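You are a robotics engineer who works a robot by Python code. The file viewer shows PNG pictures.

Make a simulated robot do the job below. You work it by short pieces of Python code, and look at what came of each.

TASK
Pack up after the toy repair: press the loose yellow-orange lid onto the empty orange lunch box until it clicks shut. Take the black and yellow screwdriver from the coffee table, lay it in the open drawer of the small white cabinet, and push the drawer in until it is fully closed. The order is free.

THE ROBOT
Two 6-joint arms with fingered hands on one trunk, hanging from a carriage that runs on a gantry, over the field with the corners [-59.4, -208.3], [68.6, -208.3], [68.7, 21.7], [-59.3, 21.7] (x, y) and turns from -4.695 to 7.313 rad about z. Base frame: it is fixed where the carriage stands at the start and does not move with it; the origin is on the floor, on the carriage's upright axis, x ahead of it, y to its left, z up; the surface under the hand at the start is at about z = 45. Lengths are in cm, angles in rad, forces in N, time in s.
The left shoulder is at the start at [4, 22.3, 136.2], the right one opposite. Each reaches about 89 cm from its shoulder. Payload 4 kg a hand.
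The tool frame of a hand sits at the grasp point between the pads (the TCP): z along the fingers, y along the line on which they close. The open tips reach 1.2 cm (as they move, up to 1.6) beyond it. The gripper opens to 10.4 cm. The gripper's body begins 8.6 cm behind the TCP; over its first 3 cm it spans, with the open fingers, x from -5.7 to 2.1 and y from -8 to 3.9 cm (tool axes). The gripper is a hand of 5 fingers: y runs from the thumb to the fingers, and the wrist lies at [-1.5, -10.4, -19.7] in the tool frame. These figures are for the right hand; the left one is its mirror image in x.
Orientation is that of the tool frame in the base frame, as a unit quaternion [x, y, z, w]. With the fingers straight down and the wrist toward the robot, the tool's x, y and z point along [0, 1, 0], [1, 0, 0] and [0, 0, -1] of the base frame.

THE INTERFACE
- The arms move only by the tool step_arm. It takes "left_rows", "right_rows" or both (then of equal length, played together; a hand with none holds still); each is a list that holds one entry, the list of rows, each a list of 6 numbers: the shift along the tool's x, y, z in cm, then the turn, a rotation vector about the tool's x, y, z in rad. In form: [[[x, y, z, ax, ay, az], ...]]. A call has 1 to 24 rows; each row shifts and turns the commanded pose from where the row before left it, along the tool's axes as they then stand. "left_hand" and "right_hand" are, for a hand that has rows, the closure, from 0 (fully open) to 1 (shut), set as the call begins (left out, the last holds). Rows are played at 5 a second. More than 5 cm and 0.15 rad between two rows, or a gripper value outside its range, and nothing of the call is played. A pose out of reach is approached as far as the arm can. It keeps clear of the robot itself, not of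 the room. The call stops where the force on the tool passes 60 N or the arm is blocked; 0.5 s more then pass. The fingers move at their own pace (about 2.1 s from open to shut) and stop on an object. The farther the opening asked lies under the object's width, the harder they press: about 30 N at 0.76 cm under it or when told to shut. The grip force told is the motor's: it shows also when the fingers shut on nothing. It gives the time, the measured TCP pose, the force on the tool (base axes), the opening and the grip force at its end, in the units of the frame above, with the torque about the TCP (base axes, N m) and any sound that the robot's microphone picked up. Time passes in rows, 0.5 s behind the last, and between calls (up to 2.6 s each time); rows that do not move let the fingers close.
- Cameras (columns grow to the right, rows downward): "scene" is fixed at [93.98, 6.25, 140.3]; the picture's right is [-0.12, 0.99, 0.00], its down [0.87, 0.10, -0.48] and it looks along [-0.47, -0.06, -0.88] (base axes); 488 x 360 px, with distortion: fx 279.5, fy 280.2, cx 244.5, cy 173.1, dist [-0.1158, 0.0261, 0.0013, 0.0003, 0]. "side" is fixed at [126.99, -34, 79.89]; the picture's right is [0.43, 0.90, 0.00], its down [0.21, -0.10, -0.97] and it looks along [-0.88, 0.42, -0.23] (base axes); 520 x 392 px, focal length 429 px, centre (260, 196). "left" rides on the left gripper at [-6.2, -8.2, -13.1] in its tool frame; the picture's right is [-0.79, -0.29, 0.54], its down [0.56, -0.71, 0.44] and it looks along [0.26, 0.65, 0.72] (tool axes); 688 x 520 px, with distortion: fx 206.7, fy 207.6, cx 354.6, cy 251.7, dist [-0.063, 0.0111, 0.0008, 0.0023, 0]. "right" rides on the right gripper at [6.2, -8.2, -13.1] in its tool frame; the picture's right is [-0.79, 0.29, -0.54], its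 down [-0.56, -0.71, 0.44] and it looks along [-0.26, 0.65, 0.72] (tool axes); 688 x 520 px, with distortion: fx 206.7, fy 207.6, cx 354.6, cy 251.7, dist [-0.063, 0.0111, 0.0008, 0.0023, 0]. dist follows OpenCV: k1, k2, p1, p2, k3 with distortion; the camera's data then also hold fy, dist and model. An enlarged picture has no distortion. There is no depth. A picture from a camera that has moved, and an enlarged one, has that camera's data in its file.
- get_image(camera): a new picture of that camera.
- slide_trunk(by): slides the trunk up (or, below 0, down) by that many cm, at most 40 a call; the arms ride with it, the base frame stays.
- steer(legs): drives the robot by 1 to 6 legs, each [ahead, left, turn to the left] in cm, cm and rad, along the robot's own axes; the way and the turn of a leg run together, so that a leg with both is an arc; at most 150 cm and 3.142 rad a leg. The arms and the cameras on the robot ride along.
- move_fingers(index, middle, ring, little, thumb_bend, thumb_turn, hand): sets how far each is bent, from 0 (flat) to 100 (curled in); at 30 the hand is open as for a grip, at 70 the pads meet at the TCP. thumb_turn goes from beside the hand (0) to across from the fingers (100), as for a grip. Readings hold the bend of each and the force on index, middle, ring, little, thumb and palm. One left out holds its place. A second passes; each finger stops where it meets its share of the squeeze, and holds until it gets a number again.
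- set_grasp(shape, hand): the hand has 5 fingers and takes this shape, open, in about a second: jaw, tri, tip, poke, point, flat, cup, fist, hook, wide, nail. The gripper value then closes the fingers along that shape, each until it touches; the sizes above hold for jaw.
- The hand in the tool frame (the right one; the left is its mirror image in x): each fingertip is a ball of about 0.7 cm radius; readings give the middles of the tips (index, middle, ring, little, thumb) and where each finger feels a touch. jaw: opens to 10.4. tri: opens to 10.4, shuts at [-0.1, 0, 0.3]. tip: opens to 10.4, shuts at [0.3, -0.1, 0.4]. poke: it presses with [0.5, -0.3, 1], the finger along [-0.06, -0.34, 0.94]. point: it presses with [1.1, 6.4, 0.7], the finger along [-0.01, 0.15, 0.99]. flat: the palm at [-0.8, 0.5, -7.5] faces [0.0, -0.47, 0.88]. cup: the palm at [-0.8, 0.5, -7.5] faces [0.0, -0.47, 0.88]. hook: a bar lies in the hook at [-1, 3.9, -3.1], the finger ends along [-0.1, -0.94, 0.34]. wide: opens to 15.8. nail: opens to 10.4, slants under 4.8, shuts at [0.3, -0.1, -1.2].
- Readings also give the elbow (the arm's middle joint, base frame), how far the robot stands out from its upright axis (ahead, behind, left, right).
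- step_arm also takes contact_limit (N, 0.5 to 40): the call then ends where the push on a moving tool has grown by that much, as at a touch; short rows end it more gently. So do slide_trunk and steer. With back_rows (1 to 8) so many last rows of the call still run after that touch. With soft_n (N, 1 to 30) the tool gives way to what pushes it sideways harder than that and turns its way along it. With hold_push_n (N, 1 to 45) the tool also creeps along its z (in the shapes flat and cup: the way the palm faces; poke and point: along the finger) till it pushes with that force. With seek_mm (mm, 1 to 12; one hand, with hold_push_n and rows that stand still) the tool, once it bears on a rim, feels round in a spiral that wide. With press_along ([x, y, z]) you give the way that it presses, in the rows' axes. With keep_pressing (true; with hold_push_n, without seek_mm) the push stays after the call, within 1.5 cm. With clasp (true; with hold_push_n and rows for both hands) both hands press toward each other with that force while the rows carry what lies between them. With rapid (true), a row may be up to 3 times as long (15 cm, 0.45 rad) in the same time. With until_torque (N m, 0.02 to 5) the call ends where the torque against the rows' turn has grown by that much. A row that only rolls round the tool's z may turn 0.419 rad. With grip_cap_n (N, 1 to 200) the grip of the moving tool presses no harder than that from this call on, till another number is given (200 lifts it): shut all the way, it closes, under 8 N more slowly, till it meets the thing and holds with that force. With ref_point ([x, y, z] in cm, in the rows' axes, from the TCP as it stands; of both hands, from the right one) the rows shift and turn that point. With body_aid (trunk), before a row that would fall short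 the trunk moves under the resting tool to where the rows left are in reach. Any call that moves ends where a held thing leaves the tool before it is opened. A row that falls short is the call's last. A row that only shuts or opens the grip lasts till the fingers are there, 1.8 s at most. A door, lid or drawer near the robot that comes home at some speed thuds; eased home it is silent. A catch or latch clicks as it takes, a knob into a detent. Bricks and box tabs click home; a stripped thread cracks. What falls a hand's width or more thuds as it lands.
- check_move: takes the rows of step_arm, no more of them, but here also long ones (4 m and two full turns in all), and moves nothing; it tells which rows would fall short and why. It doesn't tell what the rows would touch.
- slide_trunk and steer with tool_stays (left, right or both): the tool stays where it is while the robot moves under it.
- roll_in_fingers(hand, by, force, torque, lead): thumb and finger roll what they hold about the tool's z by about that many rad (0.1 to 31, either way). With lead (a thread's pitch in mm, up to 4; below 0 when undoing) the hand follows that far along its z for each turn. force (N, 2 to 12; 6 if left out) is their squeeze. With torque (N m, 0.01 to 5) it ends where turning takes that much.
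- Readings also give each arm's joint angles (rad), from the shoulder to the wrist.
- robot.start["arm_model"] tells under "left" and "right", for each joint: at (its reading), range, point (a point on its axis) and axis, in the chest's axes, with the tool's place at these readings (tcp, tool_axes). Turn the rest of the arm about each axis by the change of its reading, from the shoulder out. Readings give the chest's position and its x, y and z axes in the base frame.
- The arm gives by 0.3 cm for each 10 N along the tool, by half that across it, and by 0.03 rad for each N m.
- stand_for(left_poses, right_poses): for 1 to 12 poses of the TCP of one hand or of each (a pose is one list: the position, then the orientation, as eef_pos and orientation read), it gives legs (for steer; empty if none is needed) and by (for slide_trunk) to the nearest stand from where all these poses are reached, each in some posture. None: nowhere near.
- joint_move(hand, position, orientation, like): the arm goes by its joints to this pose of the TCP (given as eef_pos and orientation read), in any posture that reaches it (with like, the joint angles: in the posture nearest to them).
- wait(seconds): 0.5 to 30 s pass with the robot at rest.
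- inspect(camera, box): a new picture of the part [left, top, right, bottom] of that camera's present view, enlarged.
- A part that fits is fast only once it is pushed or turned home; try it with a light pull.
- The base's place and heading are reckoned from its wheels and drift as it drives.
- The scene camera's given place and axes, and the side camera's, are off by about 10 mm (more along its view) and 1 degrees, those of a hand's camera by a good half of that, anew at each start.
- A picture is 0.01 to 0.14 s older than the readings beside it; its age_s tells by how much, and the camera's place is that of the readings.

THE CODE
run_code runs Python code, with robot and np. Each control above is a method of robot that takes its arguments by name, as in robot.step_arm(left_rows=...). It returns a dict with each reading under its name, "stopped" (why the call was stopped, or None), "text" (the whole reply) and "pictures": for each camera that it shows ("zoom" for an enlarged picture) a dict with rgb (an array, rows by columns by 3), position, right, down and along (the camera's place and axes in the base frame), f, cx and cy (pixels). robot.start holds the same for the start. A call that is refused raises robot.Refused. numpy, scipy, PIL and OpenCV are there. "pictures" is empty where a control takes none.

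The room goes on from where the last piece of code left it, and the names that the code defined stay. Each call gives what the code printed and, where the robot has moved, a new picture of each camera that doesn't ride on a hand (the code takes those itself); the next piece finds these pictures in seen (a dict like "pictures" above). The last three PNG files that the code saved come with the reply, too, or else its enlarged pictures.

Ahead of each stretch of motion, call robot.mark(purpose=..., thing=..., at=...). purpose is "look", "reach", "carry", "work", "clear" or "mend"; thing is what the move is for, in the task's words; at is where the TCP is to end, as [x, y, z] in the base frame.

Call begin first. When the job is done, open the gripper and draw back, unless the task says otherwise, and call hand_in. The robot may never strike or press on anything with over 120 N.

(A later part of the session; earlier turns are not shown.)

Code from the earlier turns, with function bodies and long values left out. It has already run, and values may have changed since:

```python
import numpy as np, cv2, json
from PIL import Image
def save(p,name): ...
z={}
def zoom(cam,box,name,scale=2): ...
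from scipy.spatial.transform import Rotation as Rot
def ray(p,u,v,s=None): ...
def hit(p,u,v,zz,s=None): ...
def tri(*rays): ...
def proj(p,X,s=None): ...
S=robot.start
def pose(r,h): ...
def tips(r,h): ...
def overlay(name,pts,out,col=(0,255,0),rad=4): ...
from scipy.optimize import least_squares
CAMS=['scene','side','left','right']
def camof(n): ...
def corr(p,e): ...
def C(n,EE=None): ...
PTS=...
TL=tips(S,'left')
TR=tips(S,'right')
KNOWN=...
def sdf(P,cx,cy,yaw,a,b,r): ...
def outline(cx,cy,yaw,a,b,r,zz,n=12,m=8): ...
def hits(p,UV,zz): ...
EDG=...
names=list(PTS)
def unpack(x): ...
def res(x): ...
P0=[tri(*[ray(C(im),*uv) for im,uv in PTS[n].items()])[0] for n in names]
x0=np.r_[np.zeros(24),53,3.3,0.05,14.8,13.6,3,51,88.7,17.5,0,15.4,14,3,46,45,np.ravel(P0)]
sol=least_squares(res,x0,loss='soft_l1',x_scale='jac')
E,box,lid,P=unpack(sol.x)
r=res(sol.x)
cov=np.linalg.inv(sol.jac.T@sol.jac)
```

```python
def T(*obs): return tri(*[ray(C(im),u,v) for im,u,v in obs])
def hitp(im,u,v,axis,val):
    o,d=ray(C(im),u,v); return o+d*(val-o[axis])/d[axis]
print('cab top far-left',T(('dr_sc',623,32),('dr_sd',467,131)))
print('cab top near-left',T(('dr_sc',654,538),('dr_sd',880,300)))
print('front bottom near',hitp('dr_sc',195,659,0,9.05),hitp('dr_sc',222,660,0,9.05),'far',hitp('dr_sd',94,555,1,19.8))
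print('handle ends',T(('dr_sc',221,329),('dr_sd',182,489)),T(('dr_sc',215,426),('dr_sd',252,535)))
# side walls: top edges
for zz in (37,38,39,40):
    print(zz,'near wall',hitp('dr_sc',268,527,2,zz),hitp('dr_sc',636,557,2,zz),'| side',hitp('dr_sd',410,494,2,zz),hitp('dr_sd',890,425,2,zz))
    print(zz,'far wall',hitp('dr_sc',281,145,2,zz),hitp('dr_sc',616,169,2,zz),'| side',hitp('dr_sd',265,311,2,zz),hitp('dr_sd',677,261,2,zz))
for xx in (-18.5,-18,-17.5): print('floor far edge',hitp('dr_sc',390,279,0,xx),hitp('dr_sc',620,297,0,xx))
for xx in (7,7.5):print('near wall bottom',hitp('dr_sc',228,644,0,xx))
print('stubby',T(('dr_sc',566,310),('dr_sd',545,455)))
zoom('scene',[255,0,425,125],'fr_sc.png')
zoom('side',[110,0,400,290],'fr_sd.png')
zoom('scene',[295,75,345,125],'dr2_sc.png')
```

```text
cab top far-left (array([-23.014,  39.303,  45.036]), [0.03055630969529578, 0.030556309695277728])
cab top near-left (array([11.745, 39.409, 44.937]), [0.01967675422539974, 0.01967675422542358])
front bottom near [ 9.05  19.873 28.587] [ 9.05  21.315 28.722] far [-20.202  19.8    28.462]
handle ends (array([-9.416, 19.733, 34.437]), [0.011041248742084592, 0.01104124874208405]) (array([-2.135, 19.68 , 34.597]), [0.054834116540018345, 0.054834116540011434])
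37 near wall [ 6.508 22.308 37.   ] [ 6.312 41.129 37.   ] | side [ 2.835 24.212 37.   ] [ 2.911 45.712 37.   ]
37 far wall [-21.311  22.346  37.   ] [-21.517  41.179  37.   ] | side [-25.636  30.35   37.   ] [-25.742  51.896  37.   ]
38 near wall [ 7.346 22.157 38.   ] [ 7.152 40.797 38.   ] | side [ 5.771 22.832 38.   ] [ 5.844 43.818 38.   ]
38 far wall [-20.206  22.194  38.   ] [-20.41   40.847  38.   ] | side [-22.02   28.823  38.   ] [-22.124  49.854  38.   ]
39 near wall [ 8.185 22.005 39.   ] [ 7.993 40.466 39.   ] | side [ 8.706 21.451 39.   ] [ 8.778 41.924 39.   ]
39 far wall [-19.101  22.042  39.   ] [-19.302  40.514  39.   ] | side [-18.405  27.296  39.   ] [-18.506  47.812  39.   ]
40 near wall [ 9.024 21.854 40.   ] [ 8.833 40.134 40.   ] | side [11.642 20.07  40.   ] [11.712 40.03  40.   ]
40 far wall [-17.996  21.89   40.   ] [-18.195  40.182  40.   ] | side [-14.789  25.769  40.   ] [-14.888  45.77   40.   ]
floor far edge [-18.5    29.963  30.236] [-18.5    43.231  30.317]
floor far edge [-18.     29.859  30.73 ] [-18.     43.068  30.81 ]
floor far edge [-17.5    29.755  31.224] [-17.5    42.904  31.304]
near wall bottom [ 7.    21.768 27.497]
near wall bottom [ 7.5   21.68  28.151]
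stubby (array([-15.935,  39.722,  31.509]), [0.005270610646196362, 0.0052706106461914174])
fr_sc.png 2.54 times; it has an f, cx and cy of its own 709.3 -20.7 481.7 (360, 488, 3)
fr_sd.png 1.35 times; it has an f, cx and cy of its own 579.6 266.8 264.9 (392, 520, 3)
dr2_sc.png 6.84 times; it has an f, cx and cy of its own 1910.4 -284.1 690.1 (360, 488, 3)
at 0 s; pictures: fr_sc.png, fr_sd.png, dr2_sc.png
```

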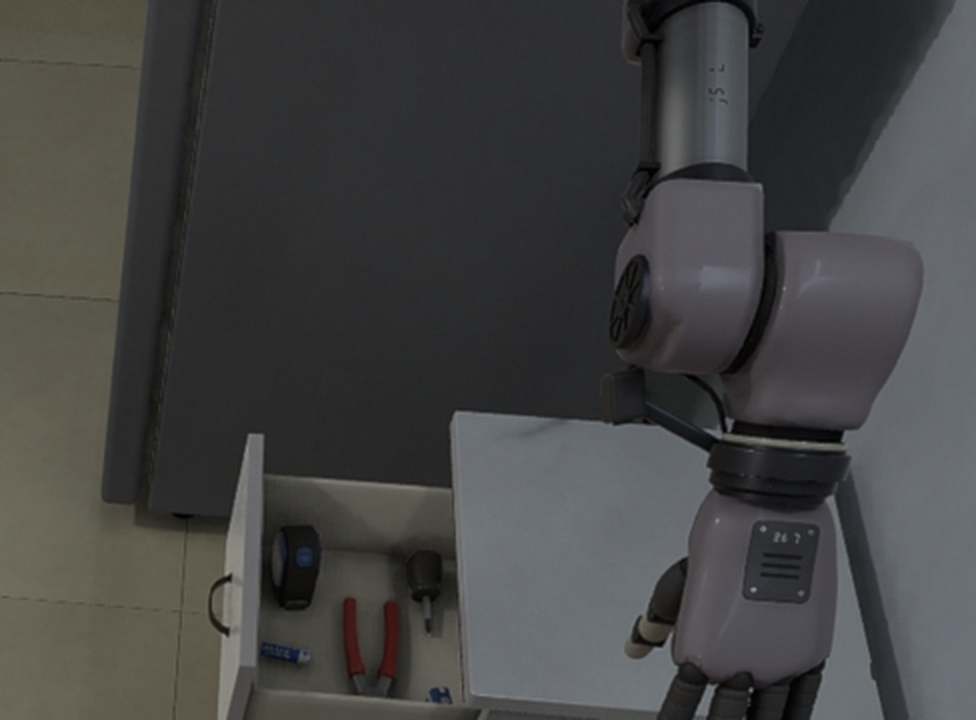

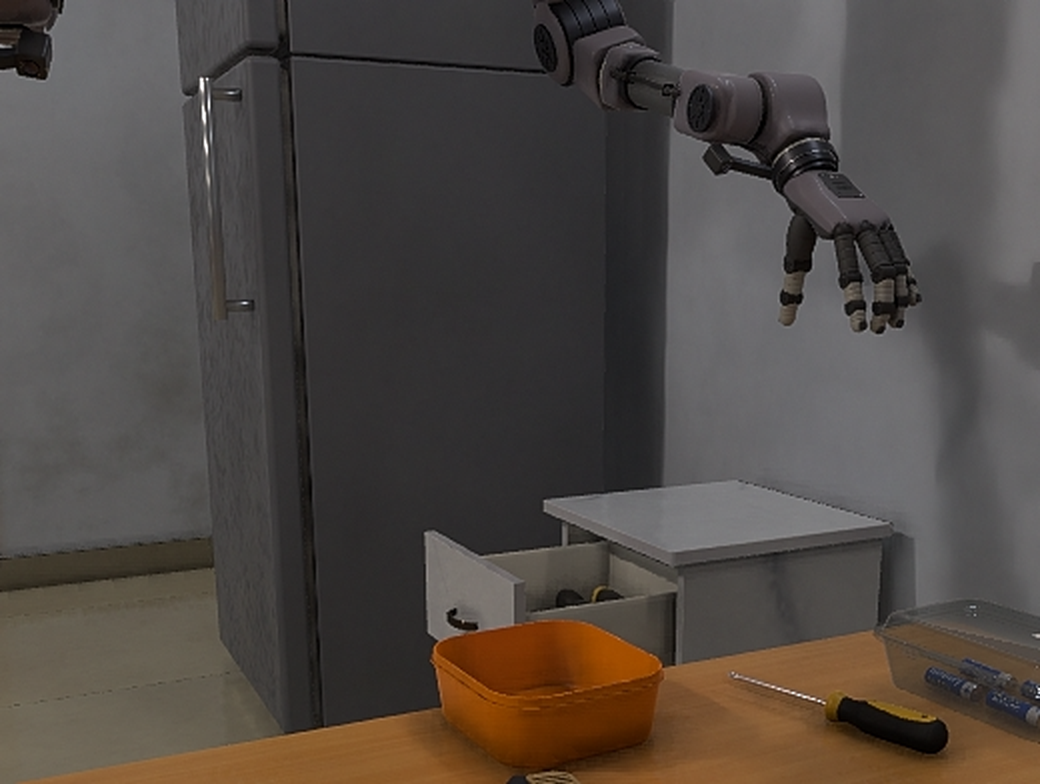

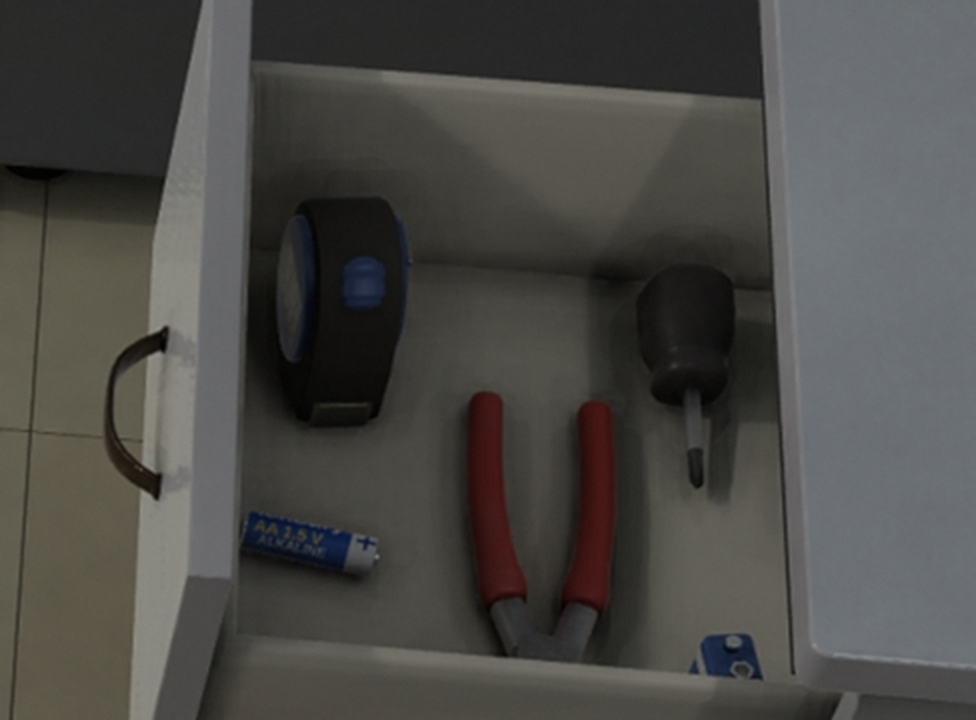

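```python
for nm,(u,v,zz) in dict(tapeFL=(310,425,30),tapeFR=(378,420,30),tapeR=(408,262,32.5),plL=(485,393,30.5),plR=(595,403,30.5),plLout=(468,440,30.2),plRout=(616,470,30.2),plj=(545,655,30),batL=(243,533,30.3),batR=(378,556,30.3),stubtip=(697,487,30.5),stubL=(638,310,31.3),bat9=(728,636,31)).items():
    print(nm,hitp('dr2_sc',u,v,2,zz))
print('fridge bottom corner',hitp('fr_sc',103,501,2,4),hitp('fr_sc',150,512,2,3),hitp('fr_sc',182,516,2,0), hitp('fr_sd',290,733,2,4))
o,d=ray(C('fr_sc'),103,501); print('fridge door corner',tri(ray(C('fr_sc'),103,501),ray(C('fr_sd'),283,733)))
print('cab back',T(('hL_sc',866,382),('fr_sd',892,521)))
def q_yaw(a):  # fingers down, tool y heading a
    return Rot.from_matrix(np.c_[[-np.sin(a),np.cos(a),0],[np.cos(a),np.sin(a),0],[0,0,-1]]).as_quat()
print(q_yaw(0))
def ps(p,a): return list(map(float,p))+list(map(float,q_yaw(a)))
print('L lid',robot.stand_for(left_poses=[ps([89.6,16.7,44.5],-np.pi/2),ps([52.9,2.2,50],-np.pi/2+.05),ps([89.6,16.7,56],-np.pi/2)])['text'])
print('R lid',robot.stand_for(right_poses=[ps([89.6,16.7,44.5],np.pi/2),ps([52.9,2.2,50],np.pi/2+.05),ps([89.6,16.7,56],np.pi/2)])['text'])
print('L sd',robot.stand_for(left_poses=[ps([65.5,23.2,46.3],np.radians(-73))])['text'])
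print('L dr',robot.stand_for(left_poses=[ps([0,29,32],np.radians(-90)),ps([0,29,55],np.radians(-90))])['text'])
print('R dr',robot.stand_for(right_poses=[ps([0,29,32],np.radians(90)),ps([0,29,55],np.radians(90))])['text'])
```

```text
tapeFL [-9.978 25.922 30.   ]
tapeFR [-10.522  28.485  30.   ]
tapeR [-16.27   29.064  32.5  ]
plL [-11.868  32.41   30.5  ]
plR [-11.835  36.545  30.5  ]
plLout [-9.719 31.83  30.2  ]
plRout [-8.86  37.348 30.2  ]
plj [ 0.159 34.639 30.   ]
batL [-4.105 23.478 30.3  ]
batR [-3.569 28.477 30.3  ]
stubtip [-8.089 40.25  30.5  ]
stubL [-15.983  38.045  31.3  ]
bat9 [-0.64  40.996 31.   ]
fridge bottom corner [-50.458   6.179   4.   ] [-50.197  12.545   3.   ] [-53.067  17.033   0.   ] [-51.311   6.814   4.   ]
fridge door corner (array([-50.299,   5.83 ,   4.432]), [0.40500665121702845, 0.40500665121699536])
cab back (array([12.03 , 73.1  , 45.501]), [0.06632769171713757, 0.06632769171713689])
[0.707 0.707 0.    0.   ]
L lid legs: [[45.0, -7.5, 0.0]]
by: -40.0
R lid legs: [[45.0, 21.67, 0.0]]
by: -40.0
L sd legs: [[15.0, 0.0, 0.0]]
by: -50.0
L dr legs: [[-15.0, 7.5, 0.0]]
by: -40.0
R dr legs: [[-22.5, 21.67, 0.0], [0.0, 0.0, 0.524]]
by: -40.0
at 0 s; pictures: scene, side
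```

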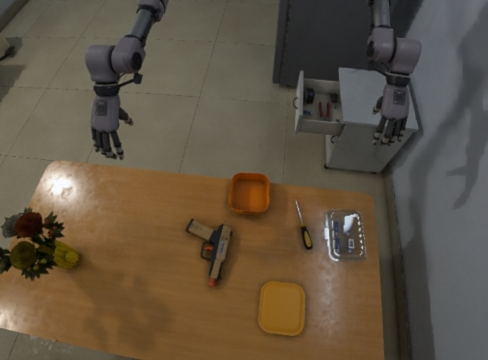

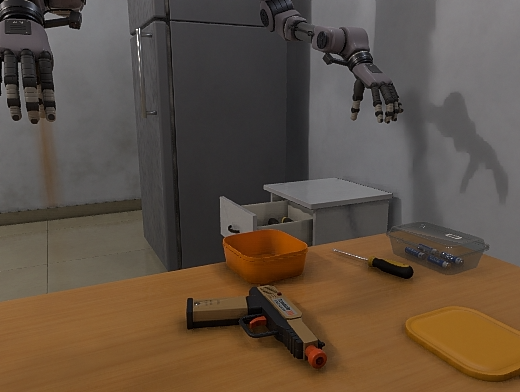

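```python
AM=S['arm_model']
def fk(h,q,full=False):
    m=AM[h]; R=np.eye(3); t=np.zeros(3); pts=[]
    for i in range(7):
        p=np.array(m['point'][i]); pts.append(R@p+t)
        if i==2: continue
        Ri=Rot.from_rotvec(np.array(m['axis'][i])*(q[i]-m['at'][i])).as_matrix()
        t=R@(p-Ri@p)+t; R=R@Ri
    P=R@np.array(m['tcp'])+t; M=R@np.array(m['tool_axes']).T
    return (P,M,np.array(pts)) if full else (P,M)
IDX=[0,1,3,4,5,6]
def ik(h,P,quat,base,q0):
    # base: x,y,heading,chest z
    Rb=Rot.from_euler('z',base[2]); Pc=Rb.inv().apply(np.array(P)-[base[0],base[1],base[3]]); Mc=(Rb.inv()*Rot.from_quat(quat)).as_matrix()
    rg=np.array(AM[h]['range'])[IDX]
    def f(x):
        q=np.zeros(7);q[IDX]=x;p,M=fk(h,q)
        return np.r_[p-Pc,30*Rot.from_matrix(M@Mc.T).as_rotvec()]
    s=least_squares(f,np.clip(np.array(q0)[IDX],rg[:,0]+1e-4,rg[:,1]-1e-4),bounds=(rg[:,0],rg[:,1]))
    q=np.zeros(7);q[IDX]=s.x
    pts=Rb.apply(fk(h,q,True)[2])+[base[0],base[1],base[3]]
    return q,np.linalg.norm(s.fun),pts
qL=np.array(S['left_joint angles'])
np.set_printoptions(precision=2,suppress=True,linewidth=170)
for base in [(40,0,0,101),(40,-8,0,101),(35,-8,0,96),(45,-8,0,106),(45,0,0,106),(45,-15,0,101)]:
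    print(base)
    q=qL
    for nm,Pp,a in [('lid',[89.6,16.7,44.3],-90),('lidup',[89.6,16.7,56],-90),('box',[52.9,2.2,49.5],-87),('boxup',[52.9,2.2,58],-87),('sd',[65.5,23.2,46.3],-73)]:
        q,e,pts=ik('left',Pp,q_yaw(np.radians(a)),base,q); print('  ',nm,q,round(e,2),'elbow',pts[3],'wrist',pts[5])
for base in [(-20,0,0,101),(-20,10,0,96),(-25,10,0,96),(-15,10,0,101),(-25,0,0,96)]:
    print(base); q=qL
    for nm,Pp,a in [('above',[2,29.5,55],-90),('in',[2,29.5,31],-90),('push0',[-5,15,39],-90),('push1',[-5,37,39],-90)]:
        q,e,pts=ik('left',Pp,q_yaw(np.radians(a)),base,q); print('  ',nm,q,round(e,2),'elbow',pts[3],'wrist',pts[5])
zoom('scene',[0,195,100,290],'fl_sc.png')
print('table edge',hitp('box_sc',220,170,2,45),hitp('box_sc',705,224,2,45))
print('vase base',hitp('fl_sc',600,400,2,45))
```

```text
(40, 0, 0, 101)
   lid [ 0.4  -0.    0.    1.18  0.64 -1.58 -1.56] 0.0 elbow [60.13 22.18 70.45] wrist [91.1  27.13 64.03]
   lidup [ 0.39 -0.    0.    1.57  0.68 -1.88 -1.33] 0.0 elbow [59.9  22.29 70.33] wrist [91.1  27.13 75.73]
   box [-0.7  -0.4   0.    2.25  0.46 -1.68 -1.74] 6.4 elbow [25.92  8.86 74.81] wrist [54.51 19.87 65.87]
   boxup [-0.69 -0.4   0.    2.51  0.53 -1.93 -1.6 ] 8.48 elbow [26.06  8.86 74.71] wrist [55.08 22.18 73.4 ]
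   sd [-0.46  0.3   0.    2.12  0.86 -1.36 -1.16] 0.0 elbow [32.07 32.57 70.25] wrist [63.88 33.61 66.03]
(40, -8, 0, 101)
   lid [ 0.42  0.16  0.    1.13  0.79 -1.6  -1.63] 0.0 elbow [60.76 19.65 71.27] wrist [91.1  27.13 64.03]
   lidup [ 0.4   0.21  0.    1.54  0.89 -1.86 -1.35] 0.0 elbow [59.83 21.42 71.13] wrist [91.1  27.13 75.73]
   box [-0.73 -0.4   0.    2.35  0.35 -1.72 -1.74] 0.53 elbow [25.26  0.86 75.28] wrist [53.91 13.3  68.97]
   boxup [-0.65 -0.4   0.    2.51  0.38 -1.97 -1.62] 3.62 elbow [27.18  0.86 73.98] wrist [55.89 14.72 74.5 ]
   sd [-0.51  0.66  0.    2.04  1.16 -1.13 -1.16] 0.0 elbow [33.29 35.49 75.91] wrist [63.88 33.61 66.03]
(35, -8, 0, 96)
   lid [ 0.59  0.15  0.    1.02  0.77 -1.65 -1.61] 0.0 elbow [60.45 19.38 69.4 ] wrist [91.1  27.13 64.03]
   lidup [ 0.59  0.19  0.    1.4   0.87 -1.92 -1.33] 0.0 elbow [60.25 20.74 69.53] wrist [91.1  27.13 75.73]
   box [-0.55 -0.4   0.    2.43  0.35 -1.94 -1.61] 1.24 elbow [25.12  0.86 67.36] wrist [54.06 14.12 68.69]
   boxup [-0.51 -0.4   0.    2.51  0.39 -2.01 -1.52] 6.25 elbow [26.26  0.86 66.84] wrist [54.62 14.69 71.46]
   sd [-0.38  0.72  0.    2.09  1.2  -1.23 -1.03] 0.0 elbow [32.21 36.98 70.84] wrist [63.88 33.61 66.03]
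(45, -8, 0, 106)
   lid [ 0.29  0.16  0.    1.16  0.8  -1.52 -1.69] 0.0 elbow [61.61 19.77 74.31] wrist [91.1  27.13 64.03]
   lidup [ 0.23  0.22  0.    1.62  0.89 -1.78 -1.4 ] 0.0 elbow [59.46 21.87 73.96] wrist [91.1  27.13 75.73]
   box [-0.85 -0.36  0.    2.23  0.4  -1.5  -1.84] 0.0 elbow [26.82  2.17 82.46] wrist [53.85 12.69 69.23]
   boxup [-0.91 -0.4   0.    2.51  0.42 -1.73 -1.78] 1.61 elbow [25.96  0.86 84.05] wrist [53.89 14.55 77.01]
   sd [-0.6   0.59  0.    1.95  1.14 -1.05 -1.32] 0.0 elbow [35.21 33.31 80.66] wrist [63.88 33.61 66.03]
(45, 0, 0, 106)
   lid [ 0.27 -0.    0.    1.22  0.64 -1.5  -1.62] 0.0 elbow [60.95 22.19 73.59] wrist [91.1  27.13 64.03]
   lidup [ 0.22 -0.    0.    1.65  0.67 -1.81 -1.39] 0.0 elbow [59.56 22.22 73.11] wrist [91.1  27.13 75.73]
   box [-0.82 -0.4   0.    2.12  0.46 -1.47 -1.88] 5.16 elbow [27.95  8.86 82.13] wrist [53.99 18.42 66.33]
   boxup [-0.89 -0.4   0.    2.42  0.53 -1.69 -1.79] 7.58 elbow [26.25  8.86 83.75] wrist [54.02 21.29 73.96]
   sd [-0.57  0.27  0.    2.03  0.85 -1.22 -1.31] 0.0 elbow [33.6  31.44 76.46] wrist [63.88 33.61 66.03]
(45, -15, 0, 101)
   lid [ 0.28  0.33  0.    1.28  0.96 -1.63 -1.64] 0.0 elbow [60.85 18.39 70.5 ] wrist [91.1  27.13 64.03]
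   lidup [ 0.25  0.45  0.    1.67  1.13 -1.81 -1.33] 0.0 elbow [59.52 22.31 71.72] wrist [91.1  27.13 75.73]
   box [-0.93  0.03  0.    2.44  0.67 -1.48 -1.55] 0.0 elbow [23.33  8.36 77.91] wrist [53.85 12.69 69.23]
   boxup [-0.89  0.12  0.    2.51  0.76 -1.55 -1.41] 5.91 elbow [24.36 11.58 77.17] wrist [55.89 13.51 71.69]
   sd [-0.77  1.05  0.    1.99  1.53 -0.75 -1.32] 0.0 elbow [39.25 37.13 86.55] wrist [63.88 33.61 66.03]
(-20, 0, 0, 101)
   above [-0.67  1.05  0.    2.34  1.35 -1.04 -1.12] 0.0 elbow [-24.26  52.14  85.67] wrist [ 3.5  39.93 74.73]
   in [-0.28  0.32  0.    1.46  1.01 -1.28 -1.84] 0.0 elbow [-22.22  33.08  68.77] wrist [ 3.5  39.93 50.73]
   push0 [-0.59 -0.07  0.    1.99  0.59 -1.45 -1.7 ] 0.0 elbow [-32.58  19.76  70.8 ] wrist [-3.5  25.43 58.73]
   push1 [-0.64  0.72  0.    1.79  1.36 -1.11 -1.74] 0.0 elbow [-28.91  45.04  78.42] wrist [-3.5  47.43 58.73]
(-20, 10, 0, 96)
   above [-0.41  0.33  0.    2.51  0.99 -1.8  -1.03] 1.42 elbow [-26.04  43.54  64.91] wrist [ 4.73 40.19 73.63]
   in [-0.38  0.08  0.    1.77  0.73 -1.42 -1.67] 0.0 elbow [-25.74  35.21  62.98] wrist [ 3.5  39.93 50.73]
   push0 [-0.61 -0.4   0.    2.07  0.35 -1.59 -1.8 ] 2.58 elbow [-31.54  18.86  68.23] wrist [-3.13 28.29 57.32]
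   push1 [-0.71  0.52  0.    2.13  1.05 -1.25 -1.47] 0.0 elbow [-33.07  49.33  71.26] wrist [-3.5  47.43 58.73]
(-25, 10, 0, 96)
   above [-0.26  0.27  0.    2.45  0.98 -1.9  -1.02] 0.0 elbow [-26.46  41.55  63.17] wrist [ 3.5  39.93 74.73]
   in [-0.24  0.08  0.    1.66  0.73 -1.45 -1.65] 0.0 elbow [-26.11  34.94  61.94] wrist [ 3.5  39.93 50.73]
   push0 [-0.46 -0.4   0.    2.    0.32 -1.63 -1.73] 1.97 elbow [-32.45  18.86  66.31] wrist [-3.08 27.6  57.66]
   push1 [-0.54  0.47  0.    2.06  1.04 -1.37 -1.45] 0.0 elbow [-34.26  47.86  68.15] wrist [-3.5  47.43 58.73]
(-15, 10, 0, 101)
   above [-0.64  0.27  0.    2.51  0.85 -1.66 -1.23] 0.09 elbow [-28.45  41.33  72.59] wrist [ 3.56 39.95 74.64]
   in [-0.43  0.08  0.    1.63  0.76 -1.27 -1.8 ] 0.0 elbow [-22.66  34.97  68.59] wrist [ 3.5  39.93 50.73]
   push0 [-0.7  -0.4   0.    1.95  0.35 -1.39 -1.91] 1.29 elbow [-29.2   18.86  74.89] wrist [-3.4  26.85 57.98]
   push1 [-0.76  0.43  0.    1.99  1.02 -1.17 -1.66] 0.0 elbow [-30.45  46.56  76.27] wrist [-3.5  47.43 58.73]
(-25, 0, 0, 96)
   above [-0.47  1.12  0.    2.35  1.47 -1.13 -1.02] 0.0 elbow [-25.09  53.31  81.33] wrist [ 3.5  39.93 74.73]
   in [-0.23  0.35  0.    1.58  1.01 -1.4  -1.7 ] 0.0 elbow [-25.29  34.07  63.81] wrist [ 3.5  39.93 50.73]
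   push0 [-0.49 -0.09  0.    2.1   0.57 -1.63 -1.58] 0.0 elbow [-34.39  19.31  64.3 ] wrist [-3.5  25.43 58.73]
   push1 [-0.59  0.84  0.    1.91  1.41 -1.14 -1.58] 0.0 elbow [-31.25  47.85  75.14] wrist [-3.5  47.43 58.73]
fl_sc.png 3.38 times; it has an f, cx and cy of its own 944.2 954.3 -75.9 (360, 488, 3)
table edge [45.86 -5.8  45.  ] [45.94  9.17 45.  ]
vase base [ 82.02 -62.75  45.  ]
at 0 s; pictures: fl_sc.png
```

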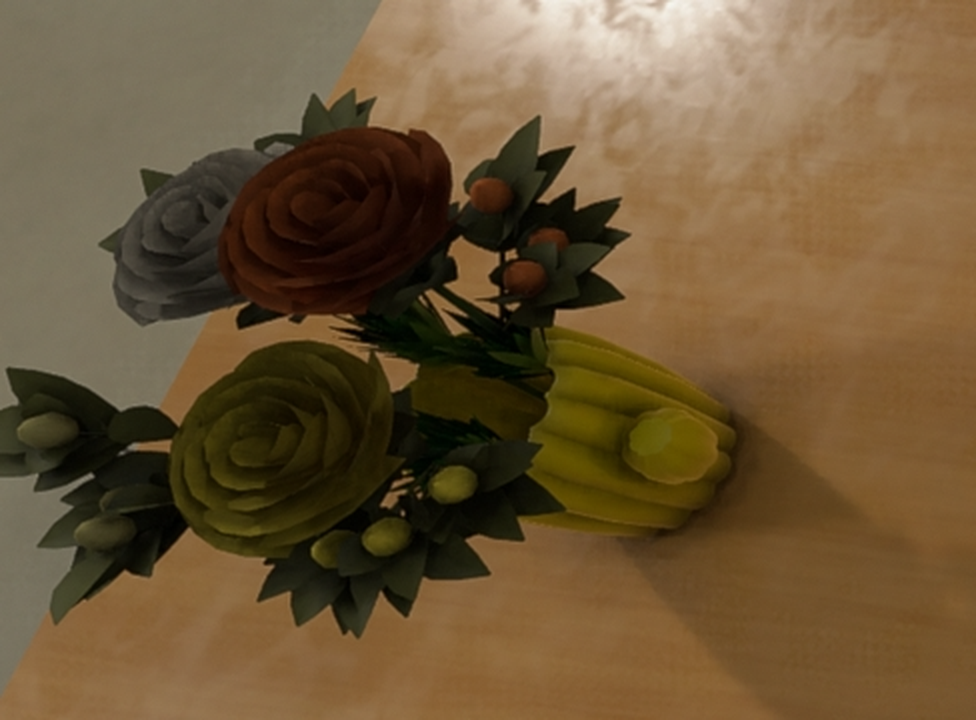

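```python
def margin(h,q):
    rg=np.array(AM[h]['range'])[IDX]; x=q[IDX]; return min((x-rg[:,0]).min(),(rg[:,1]-x).min())
out=[]
for bx in (36,42,48,54):
  for by in (-18,-12,-6,0):
    for hd in (0,-0.3,-0.6):
      for cz in (104,110,116):
        base=(bx,by,hd,cz); q=np.array([0.3,0.16,0,1.16,0.8,-1.5,-1.6]); ms=[]
        for nm,Pp,a in [('lid',[89.6,16.7,44.0],-90),('lidup',[89.6,16.7,55],-90),('box',[52.9,2.2,48.5],-87),('boxup',[52.9,2.2,57],-87),('sd',[65.5,23.2,46.3],-73)]:
            q,e,pts=ik('left',Pp,q_yaw(np.radians(a)),base,q)
            ms.append(min(margin('left',q),q[3]-0.35) if e<0.05 else -e)
            if ms[-1]<0: break
        out.append((min(ms),base,np.round(ms,2)))
out.sort(key=lambda t:-t[0])
for o in out[:20]:print(o)
print([o for o in out if o[1][2]==0][:6])
```

```text
(np.float64(0.12666268620261234), (36, -6, -0.3, 110), array([0.35, 0.55, 0.23, 0.13, 0.51]))
(np.float64(0.12508435508874705), (48, -12, 0, 110), array([0.58, 0.34, 0.28, 0.13, 0.54]))
(np.float64(0.11792158613941334), (42, -6, -0.3, 116), array([0.21, 0.67, 0.22, 0.12, 0.51]))
(np.float64(0.11559218658651949), (48, -18, 0, 110), array([0.47, 0.36, 0.26, 0.12, 0.56]))
(np.float64(0.11331482255824987), (36, -6, -0.6, 110), array([0.71, 0.79, 0.24, 0.11, 0.15]))
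(np.float64(0.09599200638703587), (42, -12, -0.3, 110), array([0.67, 0.68, 0.23, 0.1 , 0.31]))
(np.float64(0.09125223563139384), (54, -12, 0, 116), array([0.53, 0.47, 0.26, 0.09, 0.53]))
(np.float64(0.0785595869412592), (42, -6, -0.6, 116), array([0.59, 0.71, 0.24, 0.08, 0.26]))
(np.float64(0.07851961453594392), (36, 0, -0.6, 116), array([0.27, 0.95, 0.19, 0.08, 0.4 ]))
(np.float64(0.06684558009720032), (54, -18, 0, 116), array([0.28, 0.49, 0.25, 0.07, 0.58]))
(np.float64(0.05112693521532918), (48, -12, -0.3, 116), array([0.54, 0.79, 0.22, 0.05, 0.38]))
(np.float64(0.04729701531512259), (48, -6, -0.3, 116), array([0.68, 0.74, 0.17, 0.05, 0.38]))
(np.float64(0.009933679673011786), (42, -6, -0.3, 110), array([0.74, 0.62, 0.15, 0.01, 0.35]))
(np.float64(0.0002429142336568546), (54, -6, 0, 116), array([0.51, 0.45, 0.13, 0.  , 0.51]))
(np.float64(-0.1177323766139268), (54, -12, -0.6, 110), array([ 0.44, -0.12]))
(np.float64(-0.1401615099763785), (48, -6, 0, 116), array([ 0.17,  0.46,  0.13, -0.14]))
(np.float64(-0.17734266165061435), (54, -18, 0, 104), array([ 0.48,  0.43, -0.18]))
(np.float64(-0.18668395554694117), (54, 0, -0.6, 104), array([ 0.44, -0.19]))
(np.float64(-0.2231594808366799), (42, 0, -0.6, 110), array([ 0.9 ,  0.66, -0.22]))
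(np.float64(-0.22429241679744225), (42, -12, 0, 110), array([-0.22]))
[(np.float64(0.12508435508874705), (48, -12, 0, 110), array([0.58, 0.34, 0.28, 0.13, 0.54])), (np.float64(0.11559218658651949), (48, -18, 0, 110), array([0.47, 0.36, 0.26, 0.12, 0.56])), (np.float64(0.09125223563139384), (54, -12, 0, 116), array([0.53, 0.47, 0.26, 0.09, 0.53])), (np.float64(0.06684558009720032), (54, -18, 0, 116), array([0.28, 0.49, 0.25, 0.07, 0.58])), (np.float64(0.0002429142336568546), (54, -6, 0, 116), array([0.51, 0.45, 0.13, 0.  , 0.51])), (np.float64(-0.1401615099763785), (48, -6, 0, 116), array([ 0.17,  0.46,  0.13, -0.14]))]
at 0 s; pictures: none, as the robot has not moved
```

```python
from scipy.spatial.transform import Slerp
cur=dict(S)
def Rq(a): return Rot.from_quat(q_yaw(np.radians(a)))
def rows_from(poses):
    rows=[]
    for (p0,R0),(p1,R1) in zip(poses[:-1],poses[1:]):
        rows.append([float(v) for v in np.r_[R0.inv().apply(np.array(p1)-np.array(p0)),(R0.inv()*R1).as_rotvec()]])
    return rows
def path(start,way,n=None,vmax=4.0,wmax=0.13,round_=3.0,ease=0.25):
    # smooth path through way points [(pos,Rot)], corners rounded, eased ends
    W=[start]+[(np.array(p,float),R) for p,R in way]
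    L=[max(np.linalg.norm(b[0]-a[0])/vmax,(a[1].inv()*b[1]).magnitude()/wmax,1e-4) for a,b in zip(W[:-1],W[1:])]
    s=np.r_[0,np.cumsum(L)]; t=np.linspace(0,s[-1],401)
    P=np.c_[[np.interp(t,s,[w[0][i] for w in W]) for i in range(3)]].T
    RV=Slerp(s,Rot.concatenate([w[1] for w in W]))(t); RV=(W[0][1].inv()*RV).as_rotvec()
    X=np.c_[P,RV]
    if len(W)>2 and round_>0:
        k=int(min(150,round_/vmax/s[-1]*400))
        if k>0:
            Xp=np.r_[2*X[0]-X[k:0:-1],X,2*X[-1]-X[-2:-k-2:-1]]
            X=np.array([Xp[i:i+2*k+1].mean(0) for i in range(len(X))])
    if n is None: n=max(2,int(np.ceil(s[-1]/(1-ease))))
    tt=np.linspace(0,1,1001); v=np.minimum(1,np.minimum(tt,1-tt)/max(ease,1e-6)); u=np.cumsum(v);u=(u-u[0])/(u[-1]-u[0])
    uu=np.interp(np.linspace(0,1,n+1),tt,u)*400
    Y=np.c_[[np.interp(uu,np.arange(401),X[:,i]) for i in range(6)]].T
    return [(y[:3],W[0][1]*Rot.from_rotvec(y[3:])) for y in Y]
def show(r,hs=('left',)):
    print('stopped:',r['stopped'],'| t',r['clock'],'| base',r['robot x, y, heading'],'chest',r['chest position'])
    for h in hs:
        print(h,{k[len(h)+1:]:v for k,v in r.items() if k.startswith(h+'_')})
    for k in r:
        if not k.startswith(('left_','right_')) and k not in('stopped','text','clock','robot x, y, heading','chest position','chest axes','pictures','stands out','trunk travel left (down, up)'): print(k,r[k])
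off=np.array([48,-14,-26.0])
seq=[([89.6,16.7,51],-90),([89.6,16.7,44],-90),([89.6,16.7,54],-90),([70,9,54],-88),([52.9,2.2,54],-87),([52.9,2.2,48.5],-87),([52.9,2.2,57],-87),([65.5,23.2,55],-73),([65.5,23.2,46.3],-73),([65.5,23.2,57],-73)]
print(robot.check_move(left_rows=[rows_from([pose(cur,'left')]+[(np.array(p)-off,Rq(a)) for p,a in seq])])['text'])
print(robot.check_move(right_rows=[rows_from([pose(cur,'right'),(np.array([24,-18,87.]),Rq(0))])])['text'])
print(ik('right',[24,-18,87],q_yaw(0),(0,0,0,136.2),np.array(S['right_joint angles'])))
q=np.array([0.3,0.16,0,1.16,0.8,-1.5,-1.6])
for p,a in seq:
    q,e,pts=ik('left',p,q_yaw(np.radians(a)),(48,-14,0,110.2),q);print(p,q,round(e,2),pts[3])
```

```text
every row is in reach
left fingertips at the last pose, as now bent (base frame): [[18.2, 31.3, 82.7], [20.2, 31.8, 82.6], [22.2, 32.5, 83.0], [24.4, 33.5, 84.8], [15.8, 42.8, 82.7]]
right hand would fall short: row 1 (row 1: the arm would meet the robot's body; short by 10.4 cm and 0.0 rad; the last pose is in reach with the trunk moved by 25.0 cm; with body_aid the robot looks for a place from which the rows are in reach)
right fingertips at the last pose, as now bent (base frame): [[29.8, -17.0, 86.7], [29.9, -19.1, 86.6], [29.9, -21.2, 87.0], [29.5, -23.6, 88.8], [18.1, -18.1, 86.8]]
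(array([-0.72, -0.4 ,  0.  ,  2.34, -0.05, -0.97, -0.36]), np.float64(2.2447640745206554), array([[  4.  , -15.23, 136.2 ],
       [  4.  , -22.3 , 136.2 ],
       [ -2.26, -18.27, 129.06],
       [-14.6 ,  -8.85, 110.38],
       [ -4.83, -10.68, 107.53],
       [ 13.76, -22.2 , 106.07],
       [ 17.07, -21.96, 101.69]]))
[89.6, 16.7, 51] [ 0.19  0.32  0.    1.33  0.95 -1.58 -1.65] 0.0 [61.02 18.98 78.61]
[89.6, 16.7, 44] [ 0.31  0.26  0.    0.94  0.9  -1.42 -1.88] 0.0 [64.91 17.09 79.39]
[89.6, 16.7, 54] [ 0.16  0.34  0.    1.46  0.99 -1.64 -1.57] 0.0 [60.16 19.93 78.71]
[70, 9, 54] [-0.48  0.29  0.    2.09  0.89 -1.49 -1.41] 0.0 [39.57 18.19 79.52]
[52.9, 2.2, 54] [-0.96 -0.03  0.    2.28  0.64 -1.36 -1.7 ] 0.0 [25.66  7.23 87.88]
[52.9, 2.2, 48.5] [-0.87 -0.02  0.    2.08  0.67 -1.26 -1.77] 0.0 [27.56  7.62 85.79]
[52.9, 2.2, 57] [-0.99 -0.04  0.    2.39  0.63 -1.41 -1.66] 0.0 [24.82  6.95 88.92]
[65.5, 23.2, 55] [-0.87  1.06  0.    2.04  1.5  -0.66 -1.33] 0.0 [41.01 38.27 96.98]
[65.5, 23.2, 46.3] [-0.61  0.68  0.    1.72  1.37 -0.95 -1.58] 0.0 [39.2  29.85 86.42]
[65.5, 23.2, 57] [-0.98  1.23  0.    2.1   1.57 -0.5  -1.28] 0.0 [ 44.19  40.74 101.25]
at 0 s; pictures: scene, side
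```

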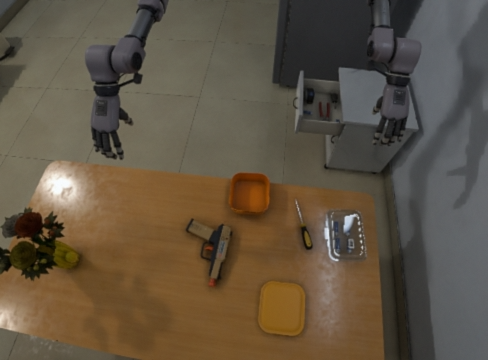

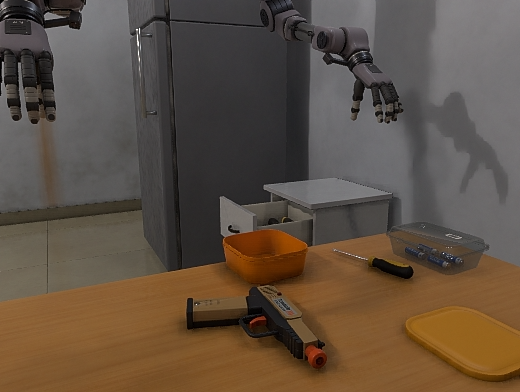

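```python
for p,a in [([22,-17,86.],40),([22,-18,86.],30),([24,-16,86.],45),([20,-22,86.],0),([22,-20,86.],15)]:
    q,e,pts=ik('right',p,q_yaw(np.radians(a)),(0,0,0,136.2),np.array(S['right_joint angles']))
    print(p,a,q,round(e,2),pts[3],pts[5])
    print('  ',robot.check_move(right_rows=[rows_from([pose(cur,'right'),(np.array(p),Rq(a))])])['text'][:200])
```

```text
[22, -17, 86.0] 40 [-0.7  -0.21  0.    2.38  0.33 -1.25 -0.91] 0.0 [-15.25 -15.14 108.42] [ 14.97 -24.86 105.72]
   right hand would fall short: row 1 (row 1: the arm would meet the robot's body; short by 1.3 cm and 0.017 rad; another posture of the arm reaches the last pose; with body_aid the robot looks for a pla
[22, -18, 86.0] 30 [-0.73 -0.24  0.    2.38  0.26 -1.15 -0.78] 0.0 [-16.1  -14.01 109.35] [ 13.71 -24.52 105.72]
   right hand would fall short: row 1 (row 1: the arm would meet the robot's body; short by 2.6 cm and 0.035 rad; another posture of the arm reaches the last pose; with body_aid the robot looks for a pla
[24, -16, 86.0] 45 [-0.61 -0.22  0.    2.35  0.34 -1.35 -0.96] 0.0 [-12.63 -14.7  106.89] [ 17.68 -24.44 105.72]
   right hand would fall short: row 1 (row 1: the arm would meet the robot's body; short by 1.3 cm and 0.035 rad; another posture of the arm reaches the last pose; with body_aid the robot looks for a pla
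[20, -22, 86.0] 0 [-0.86 -0.33  0.    2.36 -0.03 -0.85 -0.31] 0.0 [-18.68 -11.05 112.7 ] [  9.56 -23.5  105.72]
   right hand would fall short: row 1 (row 1: the arm would meet the robot's body; short by 5.9 cm and 0.0 rad; the last pose is in reach with the trunk moved by 15.0 cm; with body_aid the robot looks fo
[22, -20, 86.0] 15 [-0.77 -0.28  0.    2.37  0.12 -1.01 -0.55] 0.0 [-16.94 -12.77 110.43] [ 12.3  -24.15 105.72]
   right hand would fall short: row 1 (row 1: the arm would meet the robot's body; short by 4.0 cm and 0.035 rad; the last pose is in reach with the trunk moved by -5.0 cm; with body_aid the robot looks
at 0 s; pictures: scene, side
```

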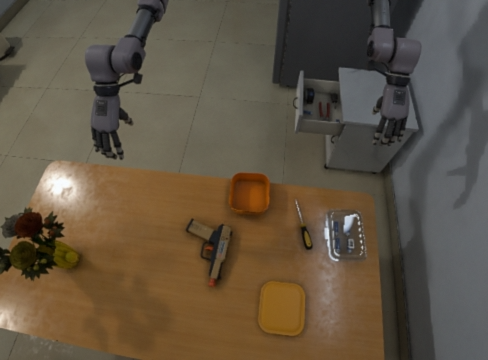

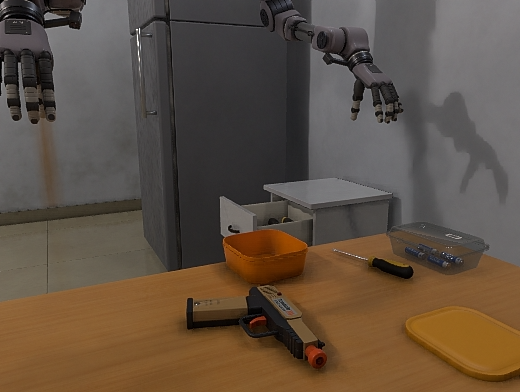

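```python
for zz in (58,65,72): print(zz,hitp('fl_sc',345,90,2,zz),hitp('fl_sc',540,117,2,zz),hitp('fl_sc',630,235,2,zz))
for p,a in [([18,-19,85.],45),([16,-19,85.],45),([20,-18,85.],50),([18,-17,85.],60)]:
    q,e,pts=ik('right',p,q_yaw(np.radians(a)),(0,0,0,136.2),np.array(S['right_joint angles']))
    print(p,a,q,round(e,2),pts[3],pts[5])
    pp=path(pose(cur,'right'),[(p,Rq(a))],n=16)
    print('  ',robot.check_move(right_rows=[rows_from(pp)])['text'][:200])
pp=path(pose(cur,'left'),[([41.6,30.7,78],Rq(-90))],n=16)
print(np.array(rows_from(pp)))
print(robot.check_move(left_rows=[rows_from(pp)])['text'])
```

```text
58 [ 71.4  -72.01  58.  ] [ 71.57 -62.12  58.  ] [ 76.46 -55.37  58.  ]
65 [ 73.3  -65.42  65.  ] [ 73.46 -56.37  65.  ] [ 77.94 -50.18  65.  ]
72 [ 75.21 -58.84  72.  ] [ 75.35 -50.61  72.  ] [ 79.42 -44.99  72.  ]
[18, -19, 85.0] 45 [-0.82 -0.03  0.    2.4   0.48 -1.15 -0.91] 0.0 [-19.13 -21.41 110.56] [ 11.68 -27.44 104.72]
   every row is in reach
right fingertips at the last pose, as now bent (base frame): [[21.3, -14.3, 84.7], [22.9, -15.7, 84.6], [24.3, -17.1, 85.0], [25.8, -19.1, 86.8], [13.8, -23.3, 84.8]]
[16, -19, 85.0] 45 [-0.89 -0.02  0.    2.41  0.49 -1.1  -0.94] 0.0 [-20.8  -21.48 112.17] [  9.68 -27.44 104.72]
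   every row is in reach
right fingertips at the last pose, as now bent (base frame): [[19.3, -14.3, 84.7], [20.8, -15.7, 84.6], [22.3, -17.1, 85.0], [23.7, -19.1, 86.8], [11.8, -23.3, 84.8]]
[20, -18, 85.0] 50 [-0.73 -0.05  0.    2.37  0.48 -1.26 -0.98] 0.0 [-16.6  -20.47 108.53] [ 14.44 -26.96 104.72]
   every row is in reach
right fingertips at the last pose, as now bent (base frame): [[22.9, -12.9, 84.7], [24.5, -14.2, 84.6], [26.2, -15.6, 85.0], [27.7, -17.4, 86.8], [16.2, -22.6, 84.8]]
[18, -17, 85.0] 60 [-0.74 -0.05  0.    2.39  0.54 -1.35 -1.13] 0.0 [-16.98 -20.44 108.82] [ 14.08 -26.79 104.72]
   every row is in reach
right fingertips at the last pose, as now bent (base frame): [[19.9, -11.5, 84.7], [21.8, -12.5, 84.6], [23.6, -13.5, 85.0], [25.5, -15.1, 86.8], [15.0, -22.2, 84.8]]
[[-0.1   0.05 -0.05 -0.   -0.    0.02]
 [-0.28  0.15 -0.14 -0.   -0.    0.05]
 [-0.46  0.27 -0.24 -0.   -0.    0.08]
 [-0.61  0.43 -0.33 -0.   -0.    0.11]
 [-0.64  0.57 -0.38 -0.   -0.    0.13]
 [-0.56  0.65 -0.38 -0.   -0.    0.13]
 [-0.47  0.71 -0.38 -0.   -0.    0.13]
 [-0.37  0.77 -0.38 -0.   -0.    0.13]
 [-0.27  0.81 -0.38 -0.   -0.    0.13]
 [-0.16  0.84 -0.38 -0.   -0.    0.13]
 [-0.05  0.85 -0.38 -0.   -0.    0.13]
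 [ 0.07  0.85 -0.38 -0.   -0.    0.13]
 [ 0.15  0.73 -0.33 -0.   -0.    0.11]
 [ 0.17  0.5  -0.24 -0.   -0.    0.08]
 [ 0.12  0.29 -0.14 -0.   -0.    0.05]
 [ 0.05  0.09 -0.05 -0.   -0.    0.02]]
every row is in reach
left fingertips at the last pose, as now bent (base frame): [[40.5, 24.9, 77.7], [42.6, 24.8, 77.6], [44.7, 24.8, 78.0], [47.1, 25.2, 79.8], [41.6, 36.6, 77.8]]
at 0 s; pictures: scene, side
```

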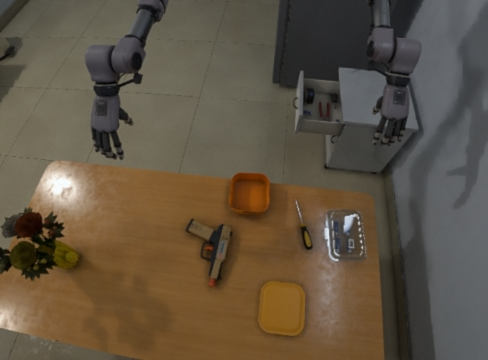

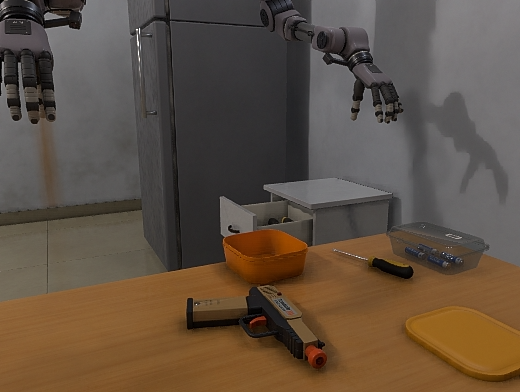

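```python
robot.mark(purpose='reach',thing='yellow-orange lid',at=[89.6,16.7,52])
r=robot.set_grasp(shape='wide',hand='left'); cur=r; show(r)
pl=path(pose(cur,'left'),[([41.6,30.7,78],Rq(-90))],n=15,ease=0.2)
pr=path(pose(cur,'right'),[([18,-19,85.],Rq(45))],n=15,ease=0.2)
r=robot.step_arm(left_rows=[rows_from(pl)],right_rows=[rows_from(pr)]); cur=r; show(r,('left','right'))
if r['stopped'] is None:
    r=robot.steer(legs=[[48,-14,0]]); cur=r; show(r,('left','right'))
p=robot.get_image(camera='left')['pictures']['left']; z['v1_L.png']=p; p['scale']=2
Image.fromarray(p['rgb']).resize((1376,1040),Image.LANCZOS).save('v1_L.png')
```

```text
stopped: None | t 0.9 | base [-0.08, 0.02, -0.002] chest [0.08, 0.07, 136.16]
left {'eef_pos': [36.98, 39.85, 73.48], 'orientation': [0.707, 0.707, 0.001, -0.001], 'wrist_force': [-0.7, 0.6, -0.5], 'torque': [0.0, 0.01, -0.01], 'grip_width': 15.55, 'grasp_force': 0.1, 'shape': 'wide', 'bend': [12.0, 15.0, 13.0, 0.0, 0.0, 96.0], 'finger forces': [0.1, 0.0, 0.0, 0.0, 0.1, 0.0], 'fingertips': [[-1.43, 8.47, -1.61], [1.01, 8.39, -1.35], [3.4, 8.3, -1.57], [5.87, 7.43, -3.48], [-0.04, -8.38, -1.51]], 'joint angles': [-0.29, 0.351, 0.0, 1.581, 0.346, -0.644, 0.007], 'elbow': [-2.48, 34.33, 104.19]}
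stopped: None | t 4.2 | base [-0.08, 0.02, -0.002] chest [0.07, 0.08, 136.16]
left {'eef_pos': [41.63, 30.75, 78.0], 'orientation': [1.0, 0.001, 0.0, 0.001], 'wrist_force': [-0.1, -0.8, 0.7], 'torque': [0.0, -0.01, -0.01], 'grip_width': 15.71, 'grasp_force': 0.1, 'shape': 'wide', 'bend': [12.0, 14.0, 10.0, 0.0, 0.0, 96.0], 'finger forces': [0.0, 0.0, 0.1, 0.0, 0.1, 0.1], 'fingertips': [[-1.46, 8.55, -1.66], [1.03, 8.51, -1.61], [3.34, 8.63, -1.98], [5.97, 7.79, -4.03], [-0.04, -8.48, -1.56]], 'joint angles': [0.178, 0.326, 0.0, 1.372, 0.969, -1.6, -1.627], 'elbow': [12.51, 33.42, 104.63]}
right {'eef_pos': [17.79, -19.09, 84.83], 'orientation': [0.381, 0.924, -0.002, 0.0], 'wrist_force': [-0.3, -0.1, 0.6], 'torque': [0.0, 0.0, 0.02], 'grip_width': 10.36, 'grasp_force': 0.1, 'shape': 'jaw', 'bend': [30.0, 30.0, 30.0, 30.0, 30.0, 98.0], 'finger forces': [0.1, 0.1, 0.0, 0.1, 0.0, 0.0], 'fingertips': [[1.17, 5.78, 0.27], [-1.07, 5.9, 0.44], [-3.11, 5.88, 0.02], [-5.53, 5.54, -1.78], [0.04, -5.92, 0.2]], 'joint angles': [-0.827, -0.021, 0.0, 2.396, 0.478, -1.14, -0.916], 'elbow': [-19.28, -21.7, 110.54]}
left joints allow a turn about the tool's z of [1.396, -4.538]
right joints allow a turn about the tool's z of [0.175, -1.222]
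stopped: None | t 7.5 | base [48.71, -13.79, 0.001] chest [48.69, -14.13, 136.15]
left {'eef_pos': [90.45, 16.52, 78.1], 'orientation': [1.0, 0.002, 0.0, 0.001], 'wrist_force': [0.7, -0.1, -0.6], 'torque': [0.0, 0.01, 0.0], 'grip_width': 15.71, 'grasp_force': 0.1, 'shape': 'wide', 'bend': [12.0, 14.0, 10.0, 0.0, 0.0, 96.0], 'finger forces': [0.0, 0.0, 0.0, 0.0, 0.0, 0.0], 'fingertips': [[-1.46, 8.55, -1.66], [1.03, 8.51, -1.61], [3.34, 8.63, -1.98], [5.97, 7.79, -4.03], [-0.04, -8.48, -1.56]], 'joint angles': [0.18, 0.326, 0.0, 1.372, 0.967, -1.599, -1.623], 'elbow': [61.49, 19.13, 104.59]}
right {'eef_pos': [66.48, -33.37, 84.81], 'orientation': [0.382, 0.924, -0.002, 0.0], 'wrist_force': [0.7, 0.7, -0.5], 'torque': [-0.02, 0.01, 0.02], 'grip_width': 10.36, 'grasp_force': 0.1, 'shape': 'jaw', 'bend': [30.0, 30.0, 30.0, 30.0, 30.0, 98.0], 'finger forces': [0.0, 0.0, 0.0, 0.0, 0.0, 0.1], 'fingertips': [[1.17, 5.78, 0.27], [-1.07, 5.9, 0.44], [-3.11, 5.88, 0.02], [-5.53, 5.54, -1.78], [0.04, -5.92, 0.2]], 'joint angles': [-0.826, -0.021, 0.0, 2.398, 0.48, -1.141, -0.913], 'elbow': [29.49, -35.91, 110.86]}
at 7 s; pictures: scene, side, v1_L.png
```

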